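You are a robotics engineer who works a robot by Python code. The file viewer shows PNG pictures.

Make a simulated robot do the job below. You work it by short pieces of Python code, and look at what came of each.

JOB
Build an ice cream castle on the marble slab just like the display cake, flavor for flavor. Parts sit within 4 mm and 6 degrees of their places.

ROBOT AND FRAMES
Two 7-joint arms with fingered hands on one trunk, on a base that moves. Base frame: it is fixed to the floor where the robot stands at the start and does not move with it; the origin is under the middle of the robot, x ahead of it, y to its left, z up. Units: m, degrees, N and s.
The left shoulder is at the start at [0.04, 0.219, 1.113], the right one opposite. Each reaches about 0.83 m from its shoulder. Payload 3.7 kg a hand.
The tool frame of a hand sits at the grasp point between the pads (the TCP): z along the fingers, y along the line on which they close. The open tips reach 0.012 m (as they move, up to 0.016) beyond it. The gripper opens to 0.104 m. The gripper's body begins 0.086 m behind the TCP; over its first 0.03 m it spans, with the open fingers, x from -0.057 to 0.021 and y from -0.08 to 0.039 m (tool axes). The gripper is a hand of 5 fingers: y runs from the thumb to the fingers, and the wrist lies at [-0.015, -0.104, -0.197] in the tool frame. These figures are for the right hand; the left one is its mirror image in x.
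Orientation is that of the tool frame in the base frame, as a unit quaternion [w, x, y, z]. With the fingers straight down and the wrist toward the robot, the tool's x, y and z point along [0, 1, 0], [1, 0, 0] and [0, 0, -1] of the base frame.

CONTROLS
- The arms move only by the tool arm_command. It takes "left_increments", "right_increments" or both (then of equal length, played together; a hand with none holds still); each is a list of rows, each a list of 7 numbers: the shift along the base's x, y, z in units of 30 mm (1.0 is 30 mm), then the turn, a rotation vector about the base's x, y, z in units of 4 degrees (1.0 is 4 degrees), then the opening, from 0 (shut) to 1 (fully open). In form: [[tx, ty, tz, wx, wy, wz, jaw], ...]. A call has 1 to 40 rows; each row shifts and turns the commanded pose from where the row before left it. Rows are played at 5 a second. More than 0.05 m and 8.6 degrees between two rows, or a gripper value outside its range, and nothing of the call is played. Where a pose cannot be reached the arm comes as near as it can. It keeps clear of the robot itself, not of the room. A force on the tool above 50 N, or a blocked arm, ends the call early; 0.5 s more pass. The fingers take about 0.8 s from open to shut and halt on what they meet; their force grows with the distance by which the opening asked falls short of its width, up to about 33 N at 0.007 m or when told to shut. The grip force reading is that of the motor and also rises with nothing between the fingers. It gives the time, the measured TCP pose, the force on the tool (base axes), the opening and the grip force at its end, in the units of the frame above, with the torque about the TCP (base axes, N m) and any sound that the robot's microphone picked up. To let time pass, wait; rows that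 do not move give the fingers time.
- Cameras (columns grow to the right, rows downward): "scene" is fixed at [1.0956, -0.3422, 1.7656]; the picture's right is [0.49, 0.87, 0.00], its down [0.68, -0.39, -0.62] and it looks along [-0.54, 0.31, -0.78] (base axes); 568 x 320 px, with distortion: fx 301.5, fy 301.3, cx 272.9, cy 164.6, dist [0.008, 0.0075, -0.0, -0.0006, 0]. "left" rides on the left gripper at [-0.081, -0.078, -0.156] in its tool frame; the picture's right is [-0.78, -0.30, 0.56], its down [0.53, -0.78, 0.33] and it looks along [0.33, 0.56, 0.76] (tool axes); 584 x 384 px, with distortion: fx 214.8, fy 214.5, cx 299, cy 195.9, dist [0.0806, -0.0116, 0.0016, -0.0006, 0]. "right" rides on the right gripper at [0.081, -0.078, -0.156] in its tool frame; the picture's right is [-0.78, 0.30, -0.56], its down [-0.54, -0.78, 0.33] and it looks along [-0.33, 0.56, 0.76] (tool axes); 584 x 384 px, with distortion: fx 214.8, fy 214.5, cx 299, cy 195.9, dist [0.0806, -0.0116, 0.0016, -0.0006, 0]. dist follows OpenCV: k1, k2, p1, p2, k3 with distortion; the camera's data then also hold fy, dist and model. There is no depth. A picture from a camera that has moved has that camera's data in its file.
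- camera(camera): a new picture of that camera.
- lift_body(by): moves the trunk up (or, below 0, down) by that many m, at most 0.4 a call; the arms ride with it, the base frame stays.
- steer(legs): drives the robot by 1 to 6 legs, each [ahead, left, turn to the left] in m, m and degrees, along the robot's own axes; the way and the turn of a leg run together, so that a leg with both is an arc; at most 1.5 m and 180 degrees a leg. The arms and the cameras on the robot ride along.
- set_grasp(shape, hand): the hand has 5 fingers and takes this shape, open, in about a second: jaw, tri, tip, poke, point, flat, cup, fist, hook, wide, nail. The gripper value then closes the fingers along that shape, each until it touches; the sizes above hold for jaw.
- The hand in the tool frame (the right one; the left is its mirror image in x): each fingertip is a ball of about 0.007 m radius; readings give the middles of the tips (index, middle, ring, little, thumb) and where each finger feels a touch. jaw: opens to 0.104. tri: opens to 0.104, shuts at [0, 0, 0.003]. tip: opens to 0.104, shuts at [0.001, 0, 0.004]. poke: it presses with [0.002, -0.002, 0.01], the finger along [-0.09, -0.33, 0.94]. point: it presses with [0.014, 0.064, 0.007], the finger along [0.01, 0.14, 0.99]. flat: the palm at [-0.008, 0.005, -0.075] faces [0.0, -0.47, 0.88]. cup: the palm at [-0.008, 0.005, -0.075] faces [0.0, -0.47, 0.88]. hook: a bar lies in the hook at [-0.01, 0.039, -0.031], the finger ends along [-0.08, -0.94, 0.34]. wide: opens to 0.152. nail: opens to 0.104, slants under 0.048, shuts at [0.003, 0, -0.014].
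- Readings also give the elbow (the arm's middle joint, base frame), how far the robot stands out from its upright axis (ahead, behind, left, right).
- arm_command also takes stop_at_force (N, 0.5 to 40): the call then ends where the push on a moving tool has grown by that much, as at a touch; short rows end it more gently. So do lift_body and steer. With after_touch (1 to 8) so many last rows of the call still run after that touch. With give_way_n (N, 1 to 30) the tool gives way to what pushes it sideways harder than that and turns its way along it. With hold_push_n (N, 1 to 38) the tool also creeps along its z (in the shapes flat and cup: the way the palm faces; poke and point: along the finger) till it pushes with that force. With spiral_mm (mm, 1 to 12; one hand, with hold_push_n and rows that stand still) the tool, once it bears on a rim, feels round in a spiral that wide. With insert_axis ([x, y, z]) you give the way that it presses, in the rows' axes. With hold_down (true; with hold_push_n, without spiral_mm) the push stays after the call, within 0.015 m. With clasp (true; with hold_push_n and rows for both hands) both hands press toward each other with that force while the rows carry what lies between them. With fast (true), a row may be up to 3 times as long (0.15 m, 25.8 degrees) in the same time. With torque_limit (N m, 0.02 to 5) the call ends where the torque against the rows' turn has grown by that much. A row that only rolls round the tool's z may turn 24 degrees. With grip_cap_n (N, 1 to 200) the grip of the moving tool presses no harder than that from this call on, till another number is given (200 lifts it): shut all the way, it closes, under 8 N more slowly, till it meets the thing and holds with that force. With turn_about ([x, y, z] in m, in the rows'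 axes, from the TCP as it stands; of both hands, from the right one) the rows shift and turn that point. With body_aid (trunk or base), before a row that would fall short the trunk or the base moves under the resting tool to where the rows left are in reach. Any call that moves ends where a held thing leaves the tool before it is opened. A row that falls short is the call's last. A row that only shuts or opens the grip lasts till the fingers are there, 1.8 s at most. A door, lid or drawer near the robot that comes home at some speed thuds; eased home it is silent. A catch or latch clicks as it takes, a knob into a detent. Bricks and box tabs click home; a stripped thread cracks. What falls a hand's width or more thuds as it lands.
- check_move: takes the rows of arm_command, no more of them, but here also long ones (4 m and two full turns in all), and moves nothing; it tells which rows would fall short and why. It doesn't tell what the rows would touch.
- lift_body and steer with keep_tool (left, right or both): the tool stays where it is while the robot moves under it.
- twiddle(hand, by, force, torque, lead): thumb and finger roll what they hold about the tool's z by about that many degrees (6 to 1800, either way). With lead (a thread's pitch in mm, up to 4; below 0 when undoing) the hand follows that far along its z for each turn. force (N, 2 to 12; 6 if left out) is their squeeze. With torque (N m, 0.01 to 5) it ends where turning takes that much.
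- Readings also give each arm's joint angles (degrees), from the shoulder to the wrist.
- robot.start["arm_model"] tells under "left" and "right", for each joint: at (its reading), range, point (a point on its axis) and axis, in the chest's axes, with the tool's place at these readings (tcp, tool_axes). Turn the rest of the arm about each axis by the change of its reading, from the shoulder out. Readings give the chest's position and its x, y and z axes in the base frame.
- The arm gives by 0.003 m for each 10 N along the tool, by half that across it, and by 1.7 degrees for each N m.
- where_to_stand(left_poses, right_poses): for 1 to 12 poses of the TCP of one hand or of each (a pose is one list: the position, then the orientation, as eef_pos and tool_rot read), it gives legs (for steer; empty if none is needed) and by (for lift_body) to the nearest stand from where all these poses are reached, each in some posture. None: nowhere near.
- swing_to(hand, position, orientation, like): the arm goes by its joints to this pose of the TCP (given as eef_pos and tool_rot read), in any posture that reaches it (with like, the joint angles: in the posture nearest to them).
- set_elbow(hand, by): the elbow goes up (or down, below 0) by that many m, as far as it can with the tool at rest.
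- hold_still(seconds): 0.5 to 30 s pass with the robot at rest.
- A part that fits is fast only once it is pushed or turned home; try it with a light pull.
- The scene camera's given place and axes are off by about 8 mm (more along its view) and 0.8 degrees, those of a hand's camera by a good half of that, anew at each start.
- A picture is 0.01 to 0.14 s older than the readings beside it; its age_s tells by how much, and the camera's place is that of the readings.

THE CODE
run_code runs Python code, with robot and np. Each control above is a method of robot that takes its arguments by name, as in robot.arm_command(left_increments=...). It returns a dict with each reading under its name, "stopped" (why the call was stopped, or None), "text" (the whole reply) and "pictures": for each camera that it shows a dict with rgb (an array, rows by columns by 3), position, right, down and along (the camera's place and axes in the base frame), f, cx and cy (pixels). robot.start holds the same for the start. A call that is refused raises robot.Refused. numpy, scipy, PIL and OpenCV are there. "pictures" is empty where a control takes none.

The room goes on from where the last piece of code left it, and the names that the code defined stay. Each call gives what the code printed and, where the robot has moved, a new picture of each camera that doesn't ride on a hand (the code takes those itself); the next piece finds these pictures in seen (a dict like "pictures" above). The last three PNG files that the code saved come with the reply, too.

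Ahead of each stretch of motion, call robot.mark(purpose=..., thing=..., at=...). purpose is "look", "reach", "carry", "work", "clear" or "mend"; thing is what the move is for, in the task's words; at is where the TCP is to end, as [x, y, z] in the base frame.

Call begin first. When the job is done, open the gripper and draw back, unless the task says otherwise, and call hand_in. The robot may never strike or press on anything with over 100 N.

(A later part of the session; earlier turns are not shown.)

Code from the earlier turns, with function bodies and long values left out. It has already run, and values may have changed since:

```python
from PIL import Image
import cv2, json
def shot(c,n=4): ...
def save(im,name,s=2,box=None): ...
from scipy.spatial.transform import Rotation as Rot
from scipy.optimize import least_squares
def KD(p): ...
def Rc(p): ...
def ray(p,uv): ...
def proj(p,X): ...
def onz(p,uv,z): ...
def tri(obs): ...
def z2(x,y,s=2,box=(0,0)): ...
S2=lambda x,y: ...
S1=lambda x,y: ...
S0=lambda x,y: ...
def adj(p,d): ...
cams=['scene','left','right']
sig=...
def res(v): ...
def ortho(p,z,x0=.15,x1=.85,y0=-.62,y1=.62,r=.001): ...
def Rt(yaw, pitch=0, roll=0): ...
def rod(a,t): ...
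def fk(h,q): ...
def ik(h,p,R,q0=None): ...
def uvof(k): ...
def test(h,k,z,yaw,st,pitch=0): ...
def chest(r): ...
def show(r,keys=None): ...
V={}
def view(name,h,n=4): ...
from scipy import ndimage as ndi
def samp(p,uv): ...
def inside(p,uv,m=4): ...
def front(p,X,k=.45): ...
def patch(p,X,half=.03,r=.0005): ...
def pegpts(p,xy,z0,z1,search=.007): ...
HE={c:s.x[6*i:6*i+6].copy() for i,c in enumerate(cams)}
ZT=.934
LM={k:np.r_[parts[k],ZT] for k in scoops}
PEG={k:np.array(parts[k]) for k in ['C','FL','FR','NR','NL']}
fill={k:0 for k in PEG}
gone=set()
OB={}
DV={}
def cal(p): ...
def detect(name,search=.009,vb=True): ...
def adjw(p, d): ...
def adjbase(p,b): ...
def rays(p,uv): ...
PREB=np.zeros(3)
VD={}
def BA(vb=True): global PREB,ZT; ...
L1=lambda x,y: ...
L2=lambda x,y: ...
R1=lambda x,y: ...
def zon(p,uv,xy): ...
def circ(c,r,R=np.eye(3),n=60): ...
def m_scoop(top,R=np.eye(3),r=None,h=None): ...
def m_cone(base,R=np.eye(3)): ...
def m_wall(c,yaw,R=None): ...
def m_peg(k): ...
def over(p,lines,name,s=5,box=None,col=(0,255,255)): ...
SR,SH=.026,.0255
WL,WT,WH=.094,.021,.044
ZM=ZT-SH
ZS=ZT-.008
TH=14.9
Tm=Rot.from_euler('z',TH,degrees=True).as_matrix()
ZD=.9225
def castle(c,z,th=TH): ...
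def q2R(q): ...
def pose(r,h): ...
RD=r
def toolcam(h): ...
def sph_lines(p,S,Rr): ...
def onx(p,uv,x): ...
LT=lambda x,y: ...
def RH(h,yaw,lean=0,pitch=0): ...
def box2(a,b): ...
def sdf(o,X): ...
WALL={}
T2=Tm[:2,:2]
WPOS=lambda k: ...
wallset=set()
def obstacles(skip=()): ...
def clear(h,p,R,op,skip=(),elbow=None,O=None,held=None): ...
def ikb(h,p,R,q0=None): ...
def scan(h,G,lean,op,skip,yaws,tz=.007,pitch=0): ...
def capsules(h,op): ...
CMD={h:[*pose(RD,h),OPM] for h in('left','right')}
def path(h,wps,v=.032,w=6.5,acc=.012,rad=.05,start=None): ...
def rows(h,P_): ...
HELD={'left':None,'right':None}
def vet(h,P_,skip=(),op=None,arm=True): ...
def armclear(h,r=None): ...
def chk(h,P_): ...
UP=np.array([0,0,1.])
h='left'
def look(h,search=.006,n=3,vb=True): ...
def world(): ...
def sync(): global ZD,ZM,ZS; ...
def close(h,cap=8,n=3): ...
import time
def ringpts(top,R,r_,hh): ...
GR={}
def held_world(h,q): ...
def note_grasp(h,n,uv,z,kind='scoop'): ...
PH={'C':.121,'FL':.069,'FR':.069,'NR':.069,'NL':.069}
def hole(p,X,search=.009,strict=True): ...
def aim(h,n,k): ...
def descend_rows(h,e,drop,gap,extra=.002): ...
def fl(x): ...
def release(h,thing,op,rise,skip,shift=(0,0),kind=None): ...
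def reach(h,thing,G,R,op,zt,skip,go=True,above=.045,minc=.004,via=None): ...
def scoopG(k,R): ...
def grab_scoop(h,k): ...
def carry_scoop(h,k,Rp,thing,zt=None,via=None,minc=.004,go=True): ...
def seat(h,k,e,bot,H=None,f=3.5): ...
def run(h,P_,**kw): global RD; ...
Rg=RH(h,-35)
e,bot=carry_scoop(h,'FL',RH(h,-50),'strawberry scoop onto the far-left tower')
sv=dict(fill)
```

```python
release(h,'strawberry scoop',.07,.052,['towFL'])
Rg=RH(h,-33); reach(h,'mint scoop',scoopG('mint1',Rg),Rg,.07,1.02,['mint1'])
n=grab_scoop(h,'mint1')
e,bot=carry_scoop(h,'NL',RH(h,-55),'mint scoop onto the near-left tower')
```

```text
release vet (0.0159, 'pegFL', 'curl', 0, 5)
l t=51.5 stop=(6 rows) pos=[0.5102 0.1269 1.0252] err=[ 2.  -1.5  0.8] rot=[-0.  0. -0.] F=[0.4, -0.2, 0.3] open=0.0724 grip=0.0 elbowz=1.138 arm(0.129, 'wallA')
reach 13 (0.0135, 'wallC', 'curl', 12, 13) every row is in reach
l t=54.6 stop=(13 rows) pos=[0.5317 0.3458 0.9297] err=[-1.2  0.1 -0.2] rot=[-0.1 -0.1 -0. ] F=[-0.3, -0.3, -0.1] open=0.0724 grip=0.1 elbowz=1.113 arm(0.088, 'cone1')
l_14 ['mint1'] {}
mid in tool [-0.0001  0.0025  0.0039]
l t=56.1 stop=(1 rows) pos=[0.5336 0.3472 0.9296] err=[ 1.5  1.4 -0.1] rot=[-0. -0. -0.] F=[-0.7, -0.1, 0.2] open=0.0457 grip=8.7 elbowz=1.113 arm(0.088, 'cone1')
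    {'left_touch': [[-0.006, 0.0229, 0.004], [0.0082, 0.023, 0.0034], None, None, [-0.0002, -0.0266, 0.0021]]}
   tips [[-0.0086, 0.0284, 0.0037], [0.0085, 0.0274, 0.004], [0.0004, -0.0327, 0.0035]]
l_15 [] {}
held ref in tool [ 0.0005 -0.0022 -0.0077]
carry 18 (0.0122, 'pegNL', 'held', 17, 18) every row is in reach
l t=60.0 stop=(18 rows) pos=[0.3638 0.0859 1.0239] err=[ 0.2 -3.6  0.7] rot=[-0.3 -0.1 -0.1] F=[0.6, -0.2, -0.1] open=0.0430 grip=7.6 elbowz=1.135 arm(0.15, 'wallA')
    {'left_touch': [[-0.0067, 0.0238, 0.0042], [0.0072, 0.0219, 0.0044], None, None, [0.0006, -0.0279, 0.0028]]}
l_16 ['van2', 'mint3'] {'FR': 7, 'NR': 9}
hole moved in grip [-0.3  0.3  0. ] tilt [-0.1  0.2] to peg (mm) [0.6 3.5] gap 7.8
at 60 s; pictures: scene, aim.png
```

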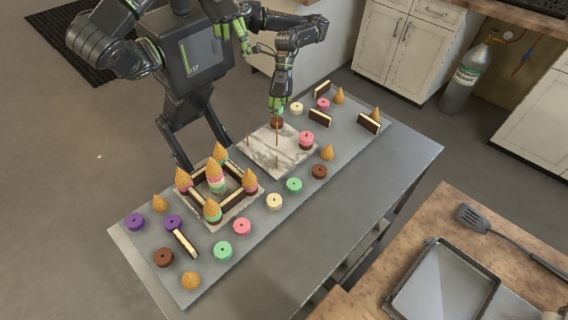

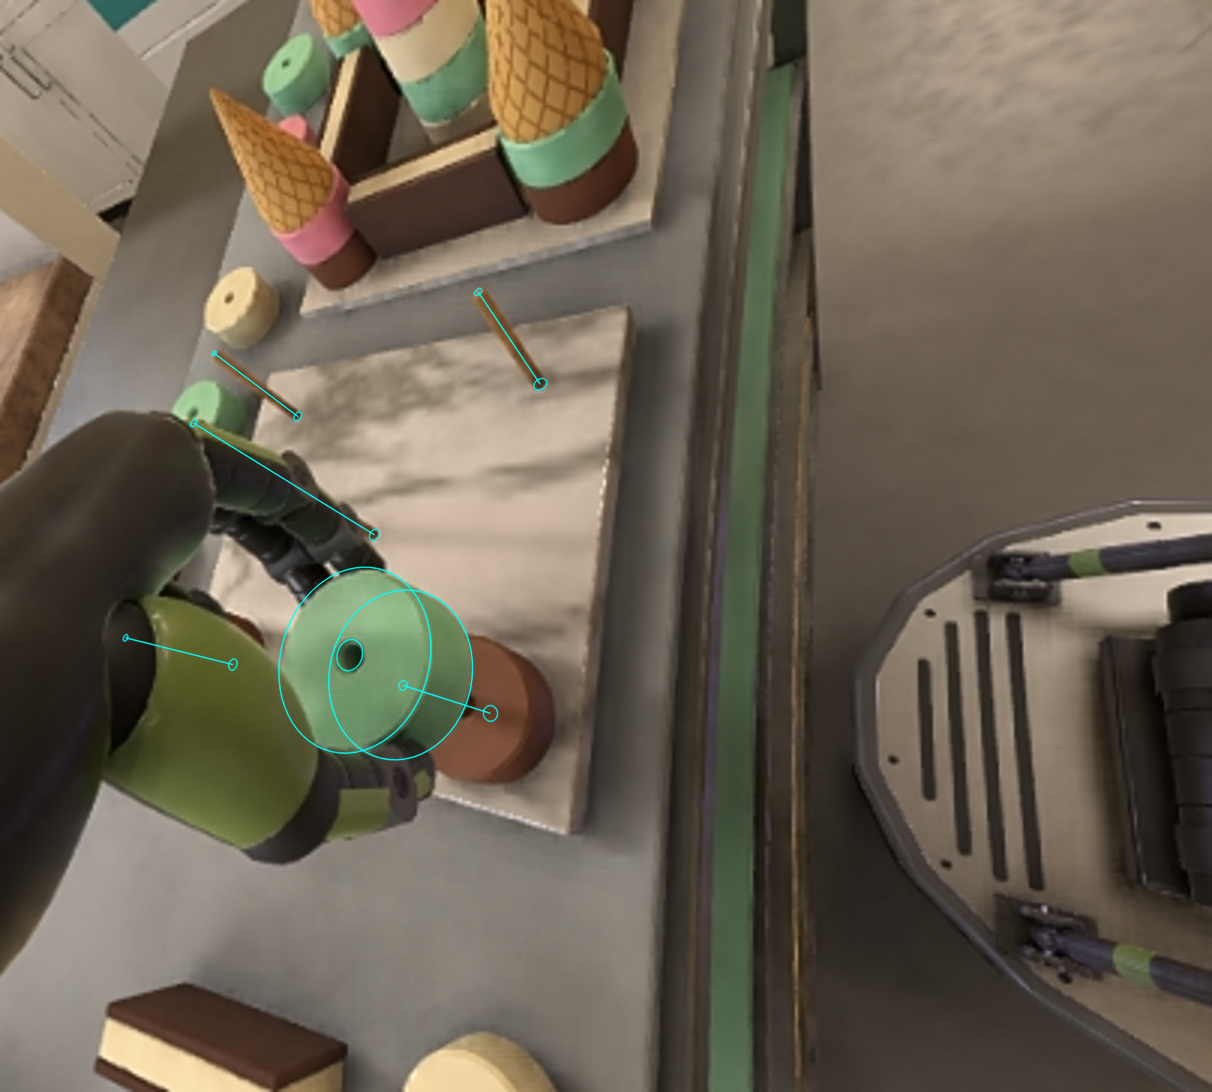

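```python
SL=np.array([.11,.11,.11,.11,np.radians(TH),-.008])  # edge offsets (F,L,N,R) from centre peg, angle, top below scoop tops
def edgepts(p,search=.004):
    out=[]; t=np.arange(-.01,.0101,.0002); z=ZT+SL[5]
    for i in range(4):
        a=SL[4]+i*np.pi/2; nn=np.array([np.cos(a),np.sin(a),0]); tt=np.array([-nn[1],nn[0],0]); pts=[]
        for s_ in np.arange(-.1,.101,.01):
            X=np.r_[PEG['C'],z]+nn*SL[i]+tt*s_
            if not front(p,X) or not inside(p,proj(p,X),10) or np.linalg.norm(X-p['position'])>.55: continue
            I=np.mean([samp(p,proj(p,X+tt*d+t[:,None]*nn)) for d in(-.002,0,.002)],0); g=I.mean(1)
            dg=-ndi.gaussian_filter1d(g,3,order=1); k=np.where(abs(t)<search,dg,-9).argmax()
            if abs(t[k])>search-.0003: continue
            ins=I[(t<t[k]-.002)&(t>t[k]-.005)].mean(0); ou=I[(t>t[k]+.002)&(t<t[k]+.005)].mean(0)
            sat=lambda c:(c.max()-c.min())/c.max()
            if ins.mean()<120 or ins.mean()>238 or sat(ins)>.26 or sat(ou)>.3 or ins[0]<ins[1] or ou.mean()>ins.mean()*.8 or ou.mean()<65: continue
            w=np.clip(dg[k-8:k+9]-dg[k]*.5,0,None); c=(w*t[k-8:k+9]).sum()/w.sum(); pts.append(proj(p,X+c*nn)[0])
        if len(pts)>=3: out.append((i,np.array(pts)))
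    return out
_detect=detect
def detect(name,search=.009,vb=True):
    _detect(name,search,vb); p=V[name]; q=dict(DV.get(name) or cal(p),rgb=p['rgb']); OB[name]['e']=edgepts(q) if p['hand']!='scene' else []
for nme in OB: OB[nme]['e']=edgepts(dict(DV[nme],rgb=V[nme]['rgb'])) if nme!='sc' else []
def BA(vb=True,nf=8):
    global ZT,PREB,SL
    vs=list(OB); lm=list(LM); pg=list(PEG)
    x0=np.r_[np.concatenate([HE[c] for c in cams]),PREB,ZT,np.concatenate([LM[k][:2] for k in lm]),np.concatenate([PEG[k] for k in pg]),SL,np.concatenate([VD.get(n,np.zeros(6)) for n in vs])]
    iL=22;iP=iL+2*len(lm);iS=iP+2*len(pg);iV=iS+6
    pre={n:(np.array([lm.index(k) for k in OB[n]['h']],int),np.array([v[0] for v in OB[n]['h'].values()]).reshape(-1,2),
            [(pg.index(k),rays(V[n],[a[0] for a in v])) for k,v in OB[n]['p'].items()],[(i,rays(V[n],uv)) for i,uv in OB[n]['e']]) for n in vs}
    def cam(x,j):
        n=vs[j];p=V[n];ci=cams.index(p['hand']); q=adj(p,x[6*ci:6*ci+6])
        if p.get('pre'): q=adjbase(q,x[18:21])
        return adjw(q,x[iV+6*j:iV+6*j+6])
    def rv(x,j,q=None):
        n=vs[j];q=q or cam(x,j); ii,uv,pp,ee=pre[n]; r=[]
        Lx=x[iL:iP].reshape(-1,2); Px=x[iP:iS].reshape(-1,2); S=x[iS:iV]
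        if len(ii): r.append(((proj(q,np.c_[Lx[ii],np.full(len(ii),x[21])])-uv)/.2).ravel())
        R=np.array([q['right'],q['down'],q['along']]).T
        for k,dcam in pp:
            d=dcam@R.T; e=Px[k]-q['position'][:2]; hn=np.hypot(d[:,0],d[:,1])
            lat=(d[:,0]*e[1]-d[:,1]*e[0])/hn; dist=np.linalg.norm(e)/hn*dcam[:,2]
            r.append(lat/dist*q['f']/(.2*np.sqrt(max(len(dcam)/2,1))))
        for i,dcam in ee:
            d=dcam@R.T; tt=(x[21]+S[5]-q['position'][2])/d[:,2]; X=q['position'][:2]+d[:,:2]*tt[:,None]; a=S[4]+i*np.pi/2
            r.append(((X-Px[0])@[np.cos(a),np.sin(a)]-S[i])/((.0003+.0012*tt)*np.sqrt(len(d)/2)))
        r.append(x[iV+6*j:iV+6*j+6]/np.array([.0008]*3+[.002]*3))
        return np.concatenate(r)
    sq=np.array([[0,0],[1,1],[1,-1],[-1,-1],[-1,1]])*.075
    def pr(x):
        Px=x[iP:iS].reshape(-1,2); a=x[iS+4]; M=np.array([[np.cos(a),-np.sin(a)],[np.sin(a),np.cos(a)]])
        return np.r_[np.concatenate([x[6*i:6*i+6]/sig[c] for i,c in enumerate(cams)]),x[18:21]/[.003,.003,.005],(x[iL:iV]-x0[iL:iV])/.02,((Px-Px[0]-sq@M.T)[1:]/.0003).ravel()]
    def f(x): return np.concatenate([pr(x)]+[rv(x,j) for j in range(len(vs))])
    def jac(x):
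        e=1e-6; rows_=[]; b=pr(x); J=np.zeros((len(b),len(x)))
        for i in range(iV):
            y=x.copy();y[i]+=e;J[:,i]=(pr(y)-b)/e
        rows_.append(J)
        for j,n in enumerate(vs):
            q=cam(x,j);b=rv(x,j,q);J=np.zeros((len(b),len(x)));ci=cams.index(V[n]['hand'])
            for i in list(range(6*ci,6*ci+6))+([18,19,20] if V[n].get('pre') else [])+list(range(iV+6*j,iV+6*j+6)):
                y=x.copy();y[i]+=e;J[:,i]=(rv(y,j)-b)/e
            idx={21}
            for k in pre[n][0]: idx|={iL+2*k,iL+2*k+1}
            for k,_ in pre[n][2]: idx|={iP+2*k,iP+2*k+1}
            if pre[n][3]: idx|={iP,iP+1}|set(range(iS,iV))
            for i in idx:
                y=x.copy();y[i]+=e;J[:,i]=(rv(y,j,q)-b)/e
            rows_.append(J)
        return np.vstack(rows_)
    x=x0.copy(); J=jac(x)
    for it in range(nf):
        r_=f(x); w=1/(1+(r_/1.5)**2); A=J.T@(J*w[:,None]); dx=-np.linalg.solve(A,J.T@(w*r_)); x+=dx
        if abs(dx).max()<1e-5: break
    cov=np.linalg.inv(A); sd=np.sqrt(np.diag(cov))
    for i,c in enumerate(cams): HE[c]=x[6*i:6*i+6].copy()
    PREB=x[18:21].copy(); ZT=x[21]; SL=x[iS:iV].copy()
    for i,k in enumerate(lm): LM[k]=np.r_[x[iL+2*i:iL+2*i+2],ZT]
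    for i,k in enumerate(pg): PEG[k]=x[iP+2*i:iP+2*i+2].copy()
    for j,n in enumerate(vs): VD[n]=x[iV+6*j:iV+6*j+6].copy(); DV[n]=cam(x,j)
    if vb:
        print('rms',np.sqrt(np.mean(r_**2)).round(2),'ZT %.4f +- %.4f'%(ZT,sd[21]),'slab',SL,np.degrees(SL[4]))
        for i,c in enumerate(cams): print(c,HE[c],sd[6*i:6*i+6])
        print({k:PEG[k] for k in pg},sd[iP:iP+2])
        print({n:(round(float(np.sqrt(np.mean(rv(x,j)[:-6]**2))),2) if len(rv(x,j))>6 else 0) for j,n in list(enumerate(vs))[-16:]})
t0=time.time(); BA(); print(time.time()-t0); sync()
for nme in list(OB)[-16:]: print(nme,[(i,len(u)) for i,u in OB[nme]['e']],VD[nme])
n='l_16'; e,bot,X,M=aim(h,n,'NL')
```

```text
rms 0.29 ZT 0.9369 +- 0.0026 slab [ 0.1101  0.1101  0.1098  0.1099  0.2567 -0.0085] 14.707451811015451
scene [ 0.0048 -0.0045 -0.0008 -0.0123 -0.0041  0.0011] [0.0028 0.003  0.0028 0.0032 0.003  0.0027]
left [ 0.0012 -0.0012 -0.0011  0.0056 -0.0022 -0.0017] [0.0015 0.001  0.002  0.0012 0.001  0.0014]
right [-0.0052  0.0015 -0.0017 -0.0019  0.0041  0.0018] [0.0017 0.0013 0.0021 0.002  0.0017 0.0018]
{'C': array([0.4539, 0.0379]), 'FL': array([0.5072, 0.1296]), 'FR': array([ 0.5455, -0.0157]), 'NR': array([ 0.4002, -0.0538]), 'NL': array([0.3623, 0.0914])} [0.0006 0.0006]
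{'l_1': 0.25, 'l_2': 0.18, 'l_3': 0.18, 'l_4': 0.33, 'l_5': 0.28, 'l_6': 0.28, 'l_7': 0.27, 'l_8': 0.24, 'l_9': 0.27, 'l_10': 0.21, 'l_11': 0.14, 'l_12': 0.15, 'l_13': 0.16, 'l_14': 0.15, 'l_15': 0.21, 'l_16': 0.29}
0.34119462966918945
l_1 [(0, 13), (1, 21)] [-0.0002 -0.0014  0.001   0.0008 -0.0008  0.0012]
l_2 [(0, 7), (1, 21)] [ 0.0001  0.0003 -0.0003  0.0011  0.001   0.0001]
l_3 [(0, 7), (1, 21)] [ 0.0001  0.001  -0.0007  0.0009  0.0001 -0.    ]
l_4 [(0, 5), (1, 5), (2, 16), (3, 14)] [ 0.0005 -0.0008  0.0002 -0.0003 -0.001  -0.0002]
l_5 [(2, 4), (3, 10)] [-0.0006  0.0001  0.0003 -0.0004 -0.     -0.0002]
l_6 [(0, 9), (1, 13)] [ 0.0003 -0.0001  0.0001 -0.0001  0.0013  0.0001]
l_7 [(0, 9), (1, 13)] [ 0.0003 -0.0001  0.0001 -0.0004  0.0011 -0.0001]
l_8 [(0, 11), (1, 16), (2, 9), (3, 15)] [ 0.0001  0.001   0.0004  0.0001 -0.0012  0.0007]
l_9 [(0, 8), (1, 10), (3, 8)] [-0.0005  0.0003  0.0007 -0.0009 -0.0002 -0.001 ]
l_10 [(0, 8), (1, 8)] [ 0.     -0.      0.0001 -0.0005 -0.0003 -0.0004]
l_11 [(0, 7), (1, 8)] [ 0.0001  0.      0.     -0.0005 -0.0004 -0.0001]
l_12 [(0, 11), (1, 16), (3, 15)] [ 0.0006 -0.0015 -0.0002  0.0003  0.0002  0.0008]
l_13 [(0, 11), (1, 13), (3, 12)] [ 0.0002 -0.0001 -0.0001  0.0002 -0.0007 -0.0008]
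l_14 [(0, 4), (1, 5)] [-0.001   0.0006 -0.0002  0.0008  0.0007 -0.0002]
l_15 [(0, 4), (1, 5)] [-0.0001 -0.0002  0.0001 -0.0002 -0.     -0.0002]
l_16 [(0, 4), (1, 5), (2, 14), (3, 14)] [-0.0004  0.0002 -0.0003 -0.0002  0.001   0.0009]
hole moved in grip [-0.3  0.3  0. ] tilt [-0.2  0.2] to peg (mm) [0.6 3.5] gap 7.6
at 60 s; pictures: none, as the robot has not moved
```

```python
def sync():
    global ZM,ZS,ZD,TH,Tm,T2
    ZM=ZT-SH; ZS=ZT+SL[5]+.0005; ZD=ZT-.0154; TH=np.degrees(SL[4]); Tm=Rot.from_euler('z',TH,degrees=True).as_matrix(); T2=Tm[:2,:2]
sync()
def descend_rows(h,e,drop,gap,extra=.002):
    p,R,o=CMD[h]; out=[]; d=0
    while d<drop+extra-1e-9:
        st=.003 if (d<gap+.006) else (.002 if d>drop-.006 else .005)
        if d==0 and np.linalg.norm(e)>.002: st=.0015
        d=min(d+st,drop+extra)
        out.append((p+np.r_[np.array(e),-d],R,o))
    return out
seat(h,'NL',e,bot)
# measure walls from the calibrated views with an edge fit
def wall_edges(c,yaw,dims,R=None):
    L_,T_,H_=dims; R=Rot.from_euler('z',yaw,degrees=True).as_matrix() if R is None else R
    return R,np.array(c)
ims=[]
for nme in ['l2','r2','l_1','l_16']:
    q=dict(DV[nme],rgb=V[nme]['rgb']); X=np.r_[WALL['wallB'][0],ZM+WH]
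    I,A,B=patch(q,X,.07,.0003); im=np.clip(I,0,255).astype(np.uint8)[::-1,::-1].copy()
    b=m_wall(np.r_[WALL['wallB'][0],ZM],WALL['wallB'][1])[1]; uv=np.c_[(.07-(b[:,1]-X[1]))/.0003,(.07-(b[:,0]-X[0]))/.0003]
    cv2.polylines(im,[np.round(uv).astype(np.int32)],True,(0,255,255),1); ims.append(im)
Image.fromarray(np.vstack([np.hstack(ims[:2]),np.hstack(ims[2:])])).save('w.png')
```

```text
l t=63.8 stop=stopped in row 16 (left hand): the force on the tool changed by as much as (16 rows) pos=[0.3635 0.0918 0.9753] err=[-0.9  1.3  5.7] rot=[-0.1 -0.  -0. ] F=[1.7, -2.4, 1.4] open=0.0434 grip=7.7 elbowz=1.121 arm(0.147, 'wallA')
    {'left_touch': [[-0.0071, 0.023, 0.0043], [0.0093, 0.0217, 0.0039], None, None, [0.0001, -0.0269, 0.0025]]}
l_17 ['van2', 'mint3'] {'C': 4, 'FR': 9, 'NR': 9}
went 48.4 of 51.1 mm; left by picture 1.3
at 64 s; pictures: scene, seat.png, w.png
```

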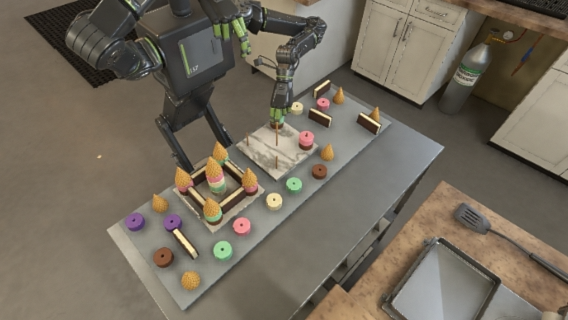

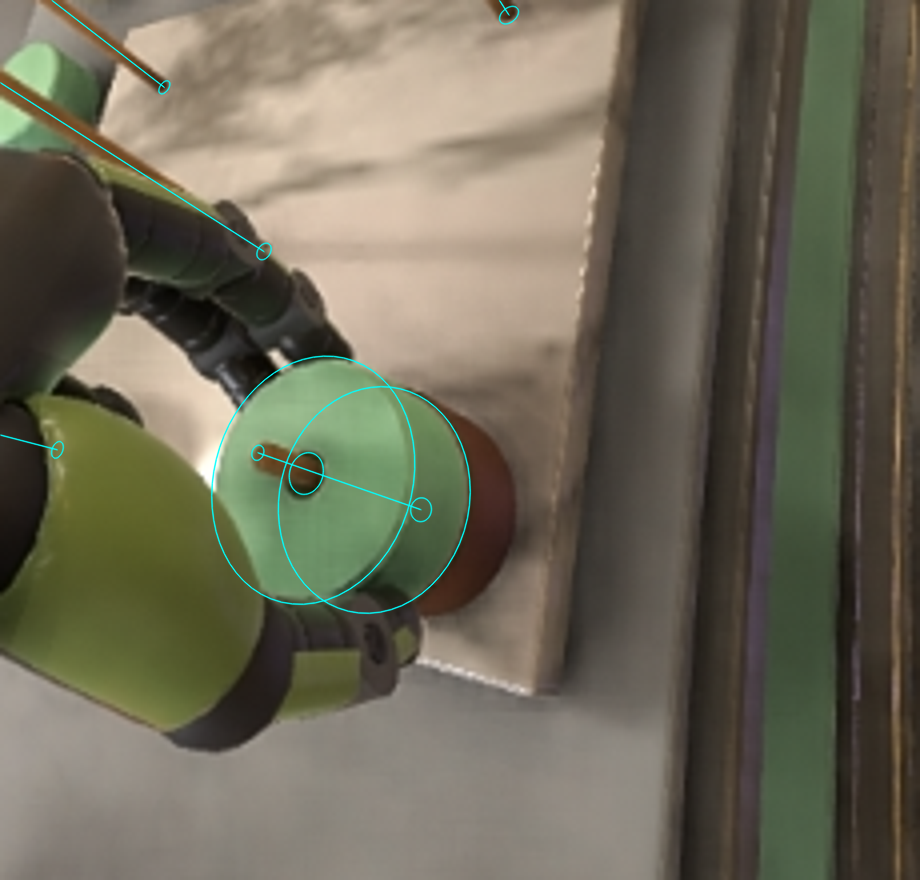

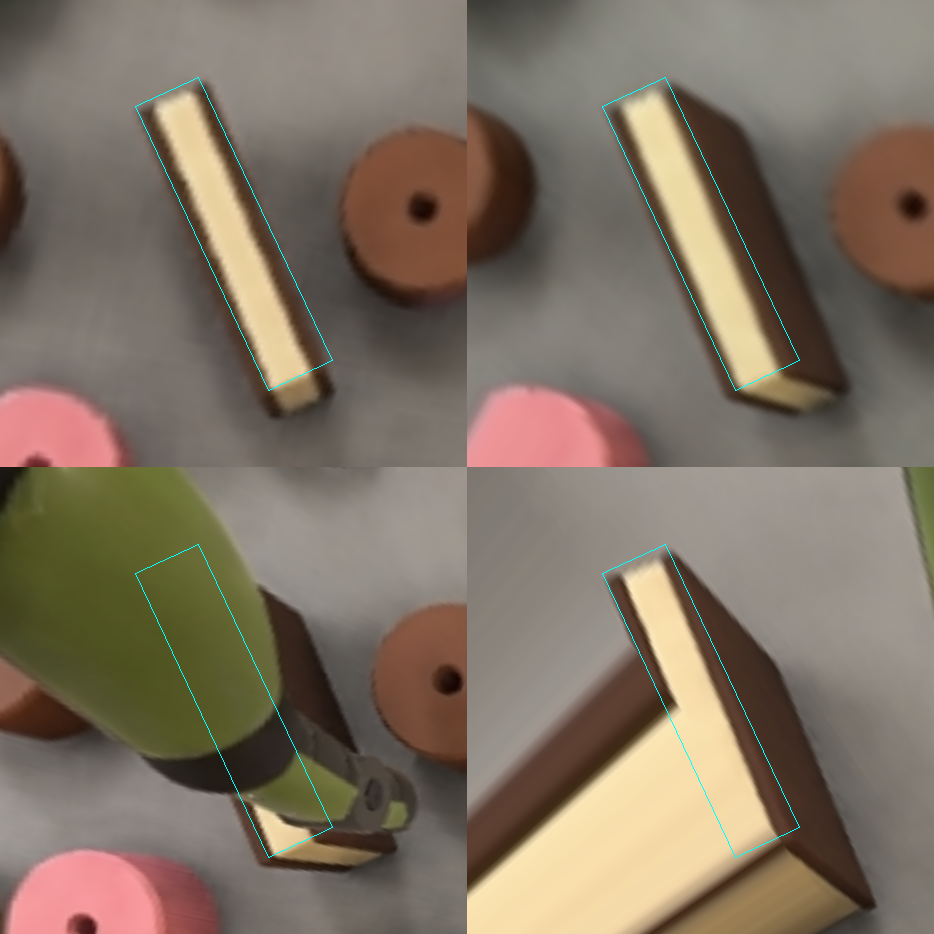

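```python
SH=.026
def sync():
    global ZM,ZS,ZD,TH,Tm,T2
    ZM=ZT-SH; ZS=ZT+SL[5]; ZD=ZT-.0154; TH=np.degrees(SL[4]); Tm=Rot.from_euler('z',TH,degrees=True).as_matrix(); T2=Tm[:2,:2]
sync(); fill['NL']=fill['FL']=2*SH
CL,CW=.092,.012
def stripe_pts(q,c,R,search=.004):
    out=[]; t=np.arange(-.009,.0091,.0002)
    for i,(ax,sg,half,span) in enumerate([(1,1,CW/2,np.arange(-.04,.041,.005)),(1,-1,CW/2,np.arange(-.04,.041,.005)),(0,1,CL/2,[-.003,0,.003]),(0,-1,CL/2,[-.003,0,.003])]):
        nn=R[:,ax]*sg; tt=R[:,1-ax]
        for s_ in span:
            X=c+nn*half+tt*s_
            if not front(q,X) or not inside(q,proj(q,X),6): continue
            I=samp(q,proj(q,X+t[:,None]*nn)); g=I.mean(1); dg=-ndi.gaussian_filter1d(g,3,order=1); k=np.where(abs(t)<search,dg,-9).argmax()
            if abs(t[k])>search-.0003: continue
            ins=I[(t<t[k]-.002)&(t>t[k]-.004)].mean(0); ou=I[(t>t[k]+.0015)&(t<t[k]+.003)].mean(0)
            if not(ins[0]>110 and ins[0]>ins[1]>ins[2] and ins[1]>.75*ins[0] and .45<ins[2]/ins[0]<.83): continue
            if ou.mean()>ins.mean()*(.65 if ax==1 else .87): continue
            if ax==1 and ou[1]>.92*ou[0]: continue
            w=np.clip(dg[max(k-8,0):k+9]-dg[k]*.5,0,None); cc=(w*t[max(k-8,0):k+9]).sum()/w.sum(); out.append((i,proj(q,X+cc*nn)[0]))
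    return out
def stripe_res(q,pts,c,R,cl,cw):
    if not pts: return np.zeros(0)
    d=rays(q,[u for _,u in pts])@Rc(q).T; tt=((c-q['position'])@R[:,2])/(d@R[:,2]); Y=(q['position']+d*tt[:,None]-c)@R
    i=np.array([a for a,_ in pts]); return np.choose(i,[Y[:,1]-cw/2,-Y[:,1]-cw/2,Y[:,0]-cl/2,-Y[:,0]-cl/2])/(.0002+.0012*tt)
Rz=lambda a:Rot.from_euler('z',a,degrees=True).as_matrix()
def fit_wall(xy,yaw,z,views,free=False):
    x=np.r_[xy,yaw,z,CL,CW]
    for it in range(3):
        ob=[(DV[n],stripe_pts(dict(DV[n],rgb=V[n]['rgb']),np.r_[x[:2],x[3]],Rz(x[2]),.004 if it<2 else .0025)) for n in views]
        f=lambda y:np.r_[np.concatenate([stripe_res(q,p_,np.r_[y[:2],y[3]],Rz(y[2]),y[4],y[5]) for q,p_ in ob]),(y[3:]-[z,CL,CW])/(.005 if free else .0001),(y[:2]-xy)/.01,(y[2]-yaw)/5]
        so=least_squares(f,x,loss='soft_l1',x_scale=[.001,.001,1,.001,.001,.001]); x=so.x
    cnt=np.bincount([a for _,p_ in ob for a,_ in p_],minlength=4)
    return x,cnt,np.sqrt(np.mean(so.fun**2)).round(2)
vs=[n for n in DV]
for k in WALL:
    x,cnt,rms=fit_wall(*WALL[k],ZM+WH,vs,True); print(k,x,cnt,rms,'height',x[3]-ZM)
```

```text
wallA [  0.273    0.3694 106.161    0.9545   0.0923   0.0124] [70 69 12 14] 0.42 height 0.04355636115089312
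wallB [ 0.4151  0.2594 22.6501  0.9546  0.0925  0.0125] [225 246  47  38] 0.53 height 0.04362564676617109
wallC [ 0.5369  0.4051 11.4611  0.9549  0.0922  0.0127] [143 145  22  25] 0.48 height 0.04388493556762629
wallD [ 0.655  -0.386  14.2817  0.9547  0.0922  0.0132] [22 21  5  3] 0.42 height 0.04374405632406875
at 64 s; pictures: none, as the robot has not moved
```

```python
CL,CW=.0923,.0125; WL,WT,WH=.094,.022,.044
for k in WALL:
    x,cnt,rms=fit_wall(*WALL[k],ZM+WH,vs); WALL[k]=(x[:2],x[2])
def wallG(k,R): return np.r_[WALL[k][0],ZM+WH-.014]-R[:,2]*.004+R[:,1]*.0015
def wallpts(top,R):
    return np.array([top+R@[a,b,c] for a in np.linspace(-WL/2,WL/2,7) for b in(-WT/2,0,WT/2) for c in(0,-WH/2,-WH)])
def grab_wall(h,k):
    n=look(h); BA(False); sync(); x,cnt,rms=fit_wall(*WALL[k],ZM+WH,[n]); t,R=CMD[h][:2]; off=R.T@(np.r_[x[:2],ZM+WH-.014]-t); print('before',x[:3],cnt,'in tool',off)
    assert abs(off[0])<.005 and abs(off[1])<.006
    close(h,n=1); gone.add(k); n=look(h); BA(False); sync()
    x,cnt,rms=fit_wall(x[:2],x[2],ZM+WH,[n]); print('after',x[:3],cnt,rms)
    note_grasp(h,n,proj(DV[n],np.r_[x[:2],ZM+WH])[0],lambda:ZM+WH,'wall'); GR[h]['yaw']=x[2]
    HELD[h]=wallpts(GR[h]['tool'],GR[h]['Rt']@Rz(x[2]))
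    over(DV[n],m_wall(np.r_[x[:2],ZM],x[2]),'grab.png',5,(200,140,440,340) if h=='left' else (160,140,400,340)); return n
Rg=RH(h,WALL['wallB'][1]-90-TH)
sv=set(gone); gone.add('wallB')
T=np.r_[WPOS('L')[0],ZS+WH-.010]; print('place clearance',clear(h,T,RH(h,-90),.04,('slab','mat')))
gone.clear(); gone.update(sv)
release(h,'mint scoop',.07,.052,['towNL'])
reach(h,'sandwich wall',wallG('wallB',Rg),Rg,.044,1.015,['wallB'])
n=grab_wall(h,'wallB')
```

```text
place clearance (0.0169, 'towFL', 'curl')
release vet (0.0189, 'pegNL', 'curl', 0, 5)
l t=66.0 stop=(6 rows) pos=[0.3652 0.0917 1.025 ] err=[ 1.7 -0.1 -2.3] rot=[-0.  0. -0.] F=[0.1, -1.4, 1.0] open=0.0713 grip=0.0 elbowz=1.142 arm(0.156, 'wallA')
reach 11 (0.0272, 'pegNL', 'tip', 2, 11) every row is in reach
l t=68.5 stop=(11 rows) pos=[0.4165 0.2581 0.9441] err=[ 0.9  0.  -0.9] rot=[ 0.2 -0.1 -0.1] F=[-0.1, -0.1, 0.9] open=0.0451 grip=0.1 elbowz=1.127 arm(0.111, 'cone1')
l_18 ['van1', 'choc3', 'mint2', 'straw1', 'van2', 'straw3', 'mint3'] {'C': 8, 'FR': 6, 'NR': 2}
before [ 0.4121  0.2585 22.6476] [12 13  0  3] in tool [-0.0037 -0.002   0.0037]
l t=70.4 stop=(1 rows) pos=[0.4167 0.2582 0.9437] err=[ 0.5  0.1 -0.7] rot=[ 0.1 -0.1 -0. ] F=[-0.5, -0.1, 0.0] open=0.0193 grip=8.1 elbowz=1.127 arm(0.111, 'cone1')
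    {'left_touch': [[-0.008, 0.0107, 0.0039], [0.0076, 0.0111, 0.0046], None, None, [0.0002, -0.0113, 0.0029]]}
   tips [[-0.0077, 0.0157, 0.0039], [0.0087, 0.0166, 0.0044], [0.0001, -0.0172, 0.0031]]
l_19 ['van1', 'choc3', 'mint2', 'straw1', 'van2', 'straw3', 'mint3'] {'C': 9, 'FR': 6}
after [ 0.4124  0.2581 22.9179] [12 13  0  3] 0.88
held ref in tool [-0.0037 -0.0016 -0.0103]
at 70 s; pictures: scene, grab.png
```

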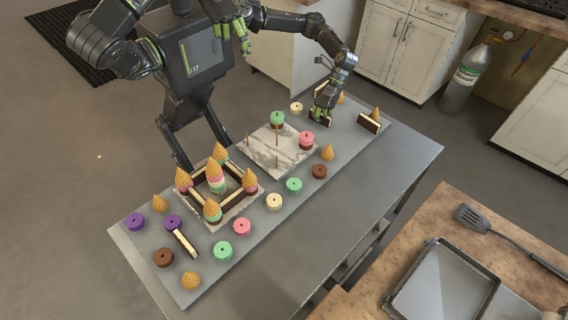

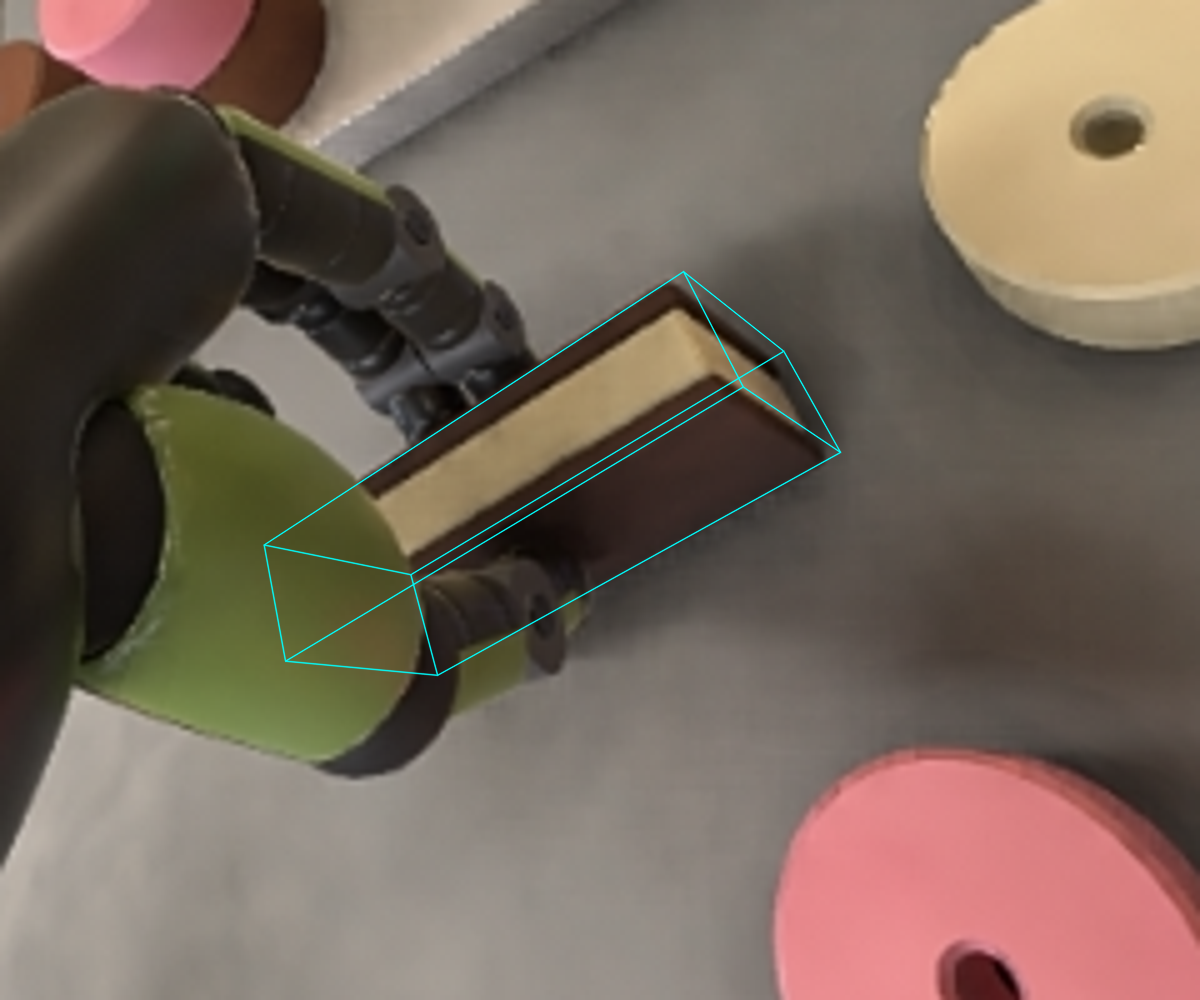

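```python
def fit_side(n,c,R):
    # sideways shift and yaw only, from the long edges of the stripe
    q=dict(DV[n],rgb=V[n]['rgb']); x=np.zeros(2)
    for it in range(3):
        pts=[a for a in stripe_pts(q,c+R[:,1]*x[0],R@Rz(x[1]),.004 if it<2 else .0025) if a[0]<2]
        so=least_squares(lambda y:np.r_[stripe_res(q,pts,c+R[:,1]*y[0],R@Rz(y[1]),CL,CW),y[0]/.005,y[1]/3],x,loss='soft_l1',x_scale=[.001,1]); x=so.x
    return c+R[:,1]*x[0],R@Rz(x[1]),x,len(pts)
yawof=lambda R:np.degrees(np.arctan2(R[1,0],R[0,0]))
def wall_in_hand(h,k,n):
    c,R,x,cnt=fit_side(n,np.r_[WALL[k][0],ZM+WH],Rz(WALL[k][1])); print('pushed',x,cnt)
    note_grasp(h,n,proj(DV[n],c)[0],lambda:ZM+WH,'wall'); GR[h]['yaw']=yawof(R)
    HELD[h]=wallpts(GR[h]['tool'],GR[h]['Rt']@R)
    over(DV[n],m_wall(c-UP*WH,0,R),'grab.png',5,(200,140,440,340) if h=='left' else (160,140,400,340))
def grab_wall(h,k):
    n=look(h); BA(False); sync(); t,R=CMD[h][:2]; c,Rw,x,cnt=fit_side(n,np.r_[WALL[k][0],ZM+WH],Rz(WALL[k][1])); off=R.T@(c-UP*.014-t); print('before',x,cnt,'in tool',off)
    assert abs(off[0])<.006 and abs(off[1])<.006
    close(h,n=1); gone.add(k); n=look(h); BA(False); sync(); wall_in_hand(h,k,n); return n
wall_in_hand(h,'wallB',n)
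def wrap(a,m=180): return (a+m/2)%m-m/2
def aim_wall(h,n,side):
    X,M=held_world(h,DV[n]); c,R,x,cnt=fit_side(n,X,M@Rz(GR[h]['yaw'])); xy,yw=WPOS(side); bot=c-R[:,2]*WH
    e=xy-bot[:2]; dy=wrap(yw-yawof(R))
    print('moved in grip',x,cnt,'tilt',np.degrees(R[:2,2]).round(1),'to place (mm, along/across)',(Rz(yw)[:2,:2].T@e*1000).round(1),'yaw %.1f'%dy,'height %.1f'%((bot[2]-ZS)*1000))
    M_=m_wall(bot,0,R)+sum([m_scoop(np.r_[PEG[j],ZS+fill[j]])[:1]+m_peg(j) for j in PEG if fill[j]],[])
    over(DV[n],M_,'aim.png',4,(200,60,520,370) if h=='left' else (80,60,400,370))
    return e,dy,bot
def carry_wall(h,side,yawtool,thing,zt=None,via=None,go=True,minc=.004):
    g=GR[h]; xy,yw=WPOS(side); R0_=CMD[h][1]
    dyaw=(yw-g['yaw']); cur=np.degrees(np.arctan2(R0_[1,1],R0_[0,1])); dyaw=wrap(dyaw-(TH+yawtool-cur))+(TH+yawtool-cur)
    Rp=Rz(dyaw)@R0_; T=np.r_[xy,ZS+2*SH+.008+WH]-Rp@g['tool']; p0=CMD[h][0]; zt=max(zt or 0,T[2]+.022)
    P_=path(h,[(np.r_[p0[:2],zt],None,None)]+(via or [])+[(np.r_[T[:2],zt],Rp,None),(T,None,None)],v=.028,acc=.008,rad=.04)
    c=vet(h,P_,['mat'],op=.022); ck=chk(h,P_).split('\n')[0]; print('carry',len(P_),'turn %.0f'%dyaw,c,ck)
    if not go: return
    assert c[0]>minc and ck.startswith('every row'),'not safe'
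    robot.mark(purpose='carry',thing=thing,at=fl(T-UP*(2*SH+.008)))
    run(h,P_); n=look(h); BA(False); sync(); return aim_wall(h,n,side)
e,dy,bot=carry_wall(h,'L',-90,'sandwich wall between the left towers')
```

```text
pushed [-0.0002  0.1781] 24
held ref in tool [-0.0007 -0.0016 -0.0103]
carry 12 turn -8 (0.0082, 'towFL', 'held', 11, 12) every row is in reach
l t=73.2 stop=(12 rows) pos=[0.4359 0.1114 1.0228] err=[-0.1  2.2  1.1] rot=[-0.1  0.   0.4] F=[0.8, -0.7, -1.0] open=0.0192 grip=7.9 elbowz=1.137 arm(0.133, 'wallA')
    {'left_touch': [[-0.0079, 0.0113, 0.0042], [0.0083, 0.0119, 0.0044], None, None, [-0.0005, -0.0121, 0.0038]]}
l_20 ['straw3'] {'C': 10, 'NR': 9}
moved in grip [0.0001 0.3079] 24 tilt [-0.1  0.1] to place (mm, along/across) [-0.5  0.8] yaw -0.5 height 61.0
at 73 s; pictures: scene, grab.png, aim.png
```

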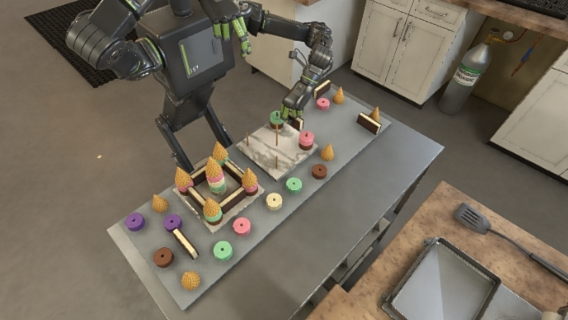

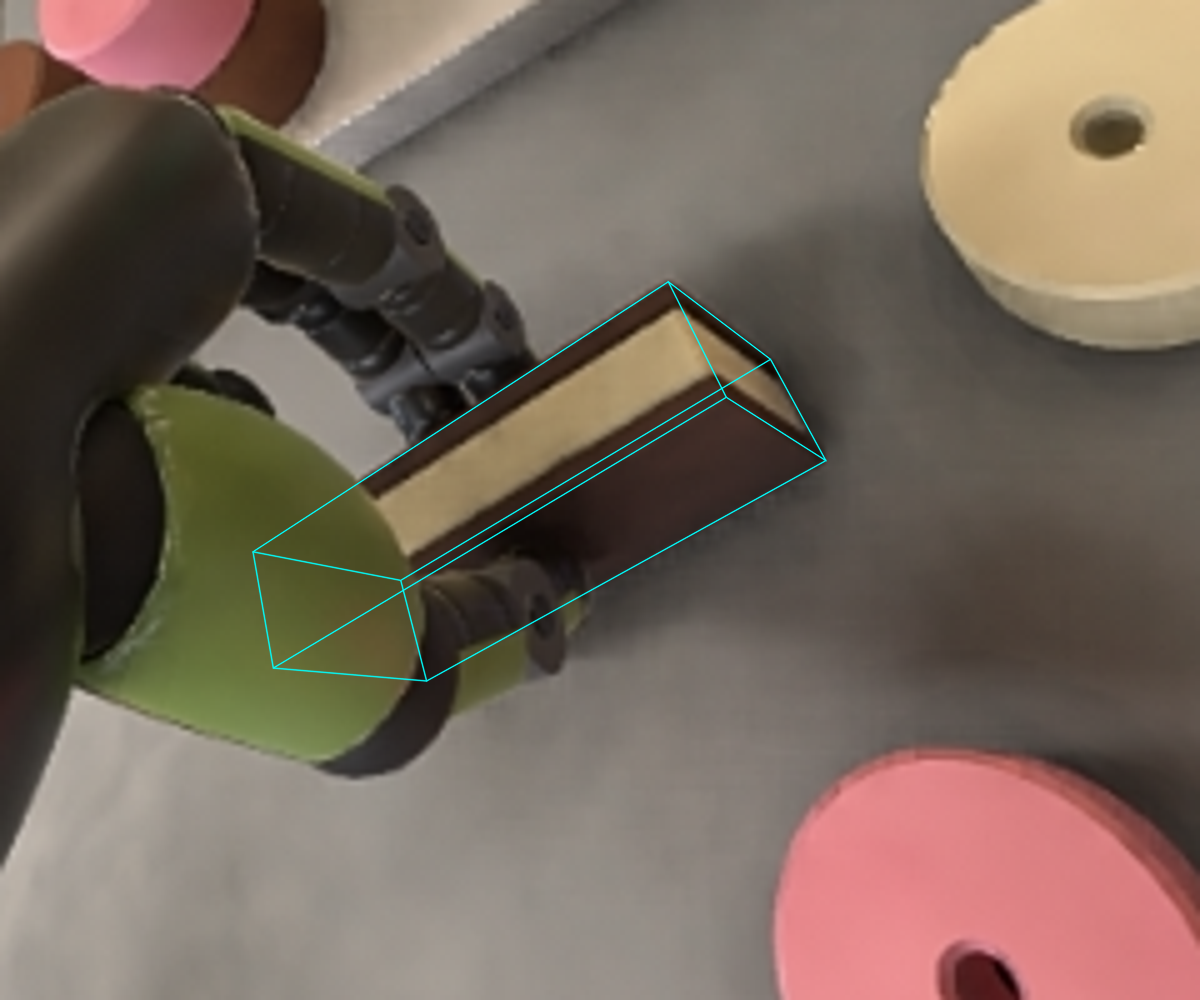

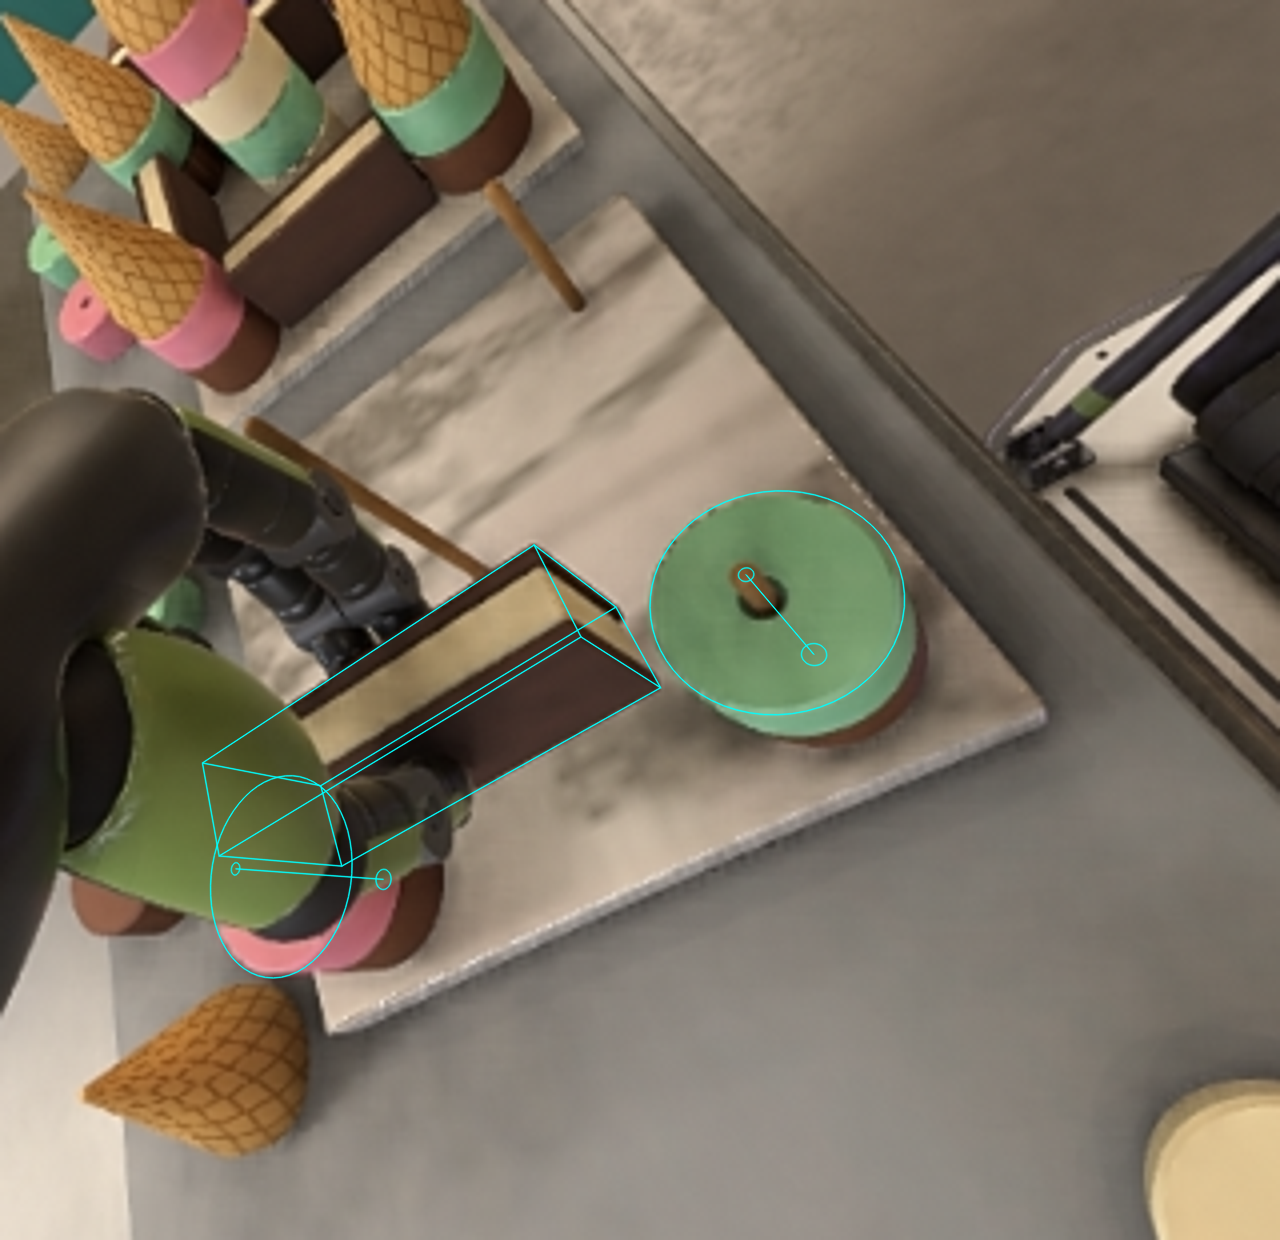

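```python
def seat_wall(h,side,e,dy,bot):
    z0=CMD[h][0][2]; drop=bot[2]-ZS; P_=descend_rows(h,e,drop,drop-2*SH,.003); P_=[(p,Rz(dy)@R,o) for p,R,o in P_]
    r=run(h,P_,stop_at_force=3.5); n=look(h); BA(False); sync(); print('went %.1f of %.1f'%((z0-pose(r,h)[0][2])*1000,drop*1000))
    return aim_wall(h,n,side)
e,dy,bot=seat_wall(h,'L',e,dy,bot)
```

```text
l t=77.4 stop=stopped in row 18 (left hand): the force on the tool changed by as much as (18 rows) pos=[0.4343 0.1106 0.9627] err=[-0.9 -0.8  4.3] rot=[-0.1 -0.  -0.3] F=[-0.2, -0.6, 1.1] open=0.0199 grip=8.0 elbowz=1.109 arm(0.11, 'wallA')
    {'left_touch': [[-0.0083, 0.0113, 0.0041], [0.0089, 0.0109, 0.0029], None, None, [-0.0006, -0.0118, 0.0032]]}
l_21 ['straw3'] {'NR': 7}
went 59.8 of 61.0
moved in grip [0.0005 0.9616] 24 tilt [-0.1  0.1] to place (mm, along/across) [0.5 1.5] yaw -0.4 height -1.4
at 77 s; pictures: scene, aim.png
```

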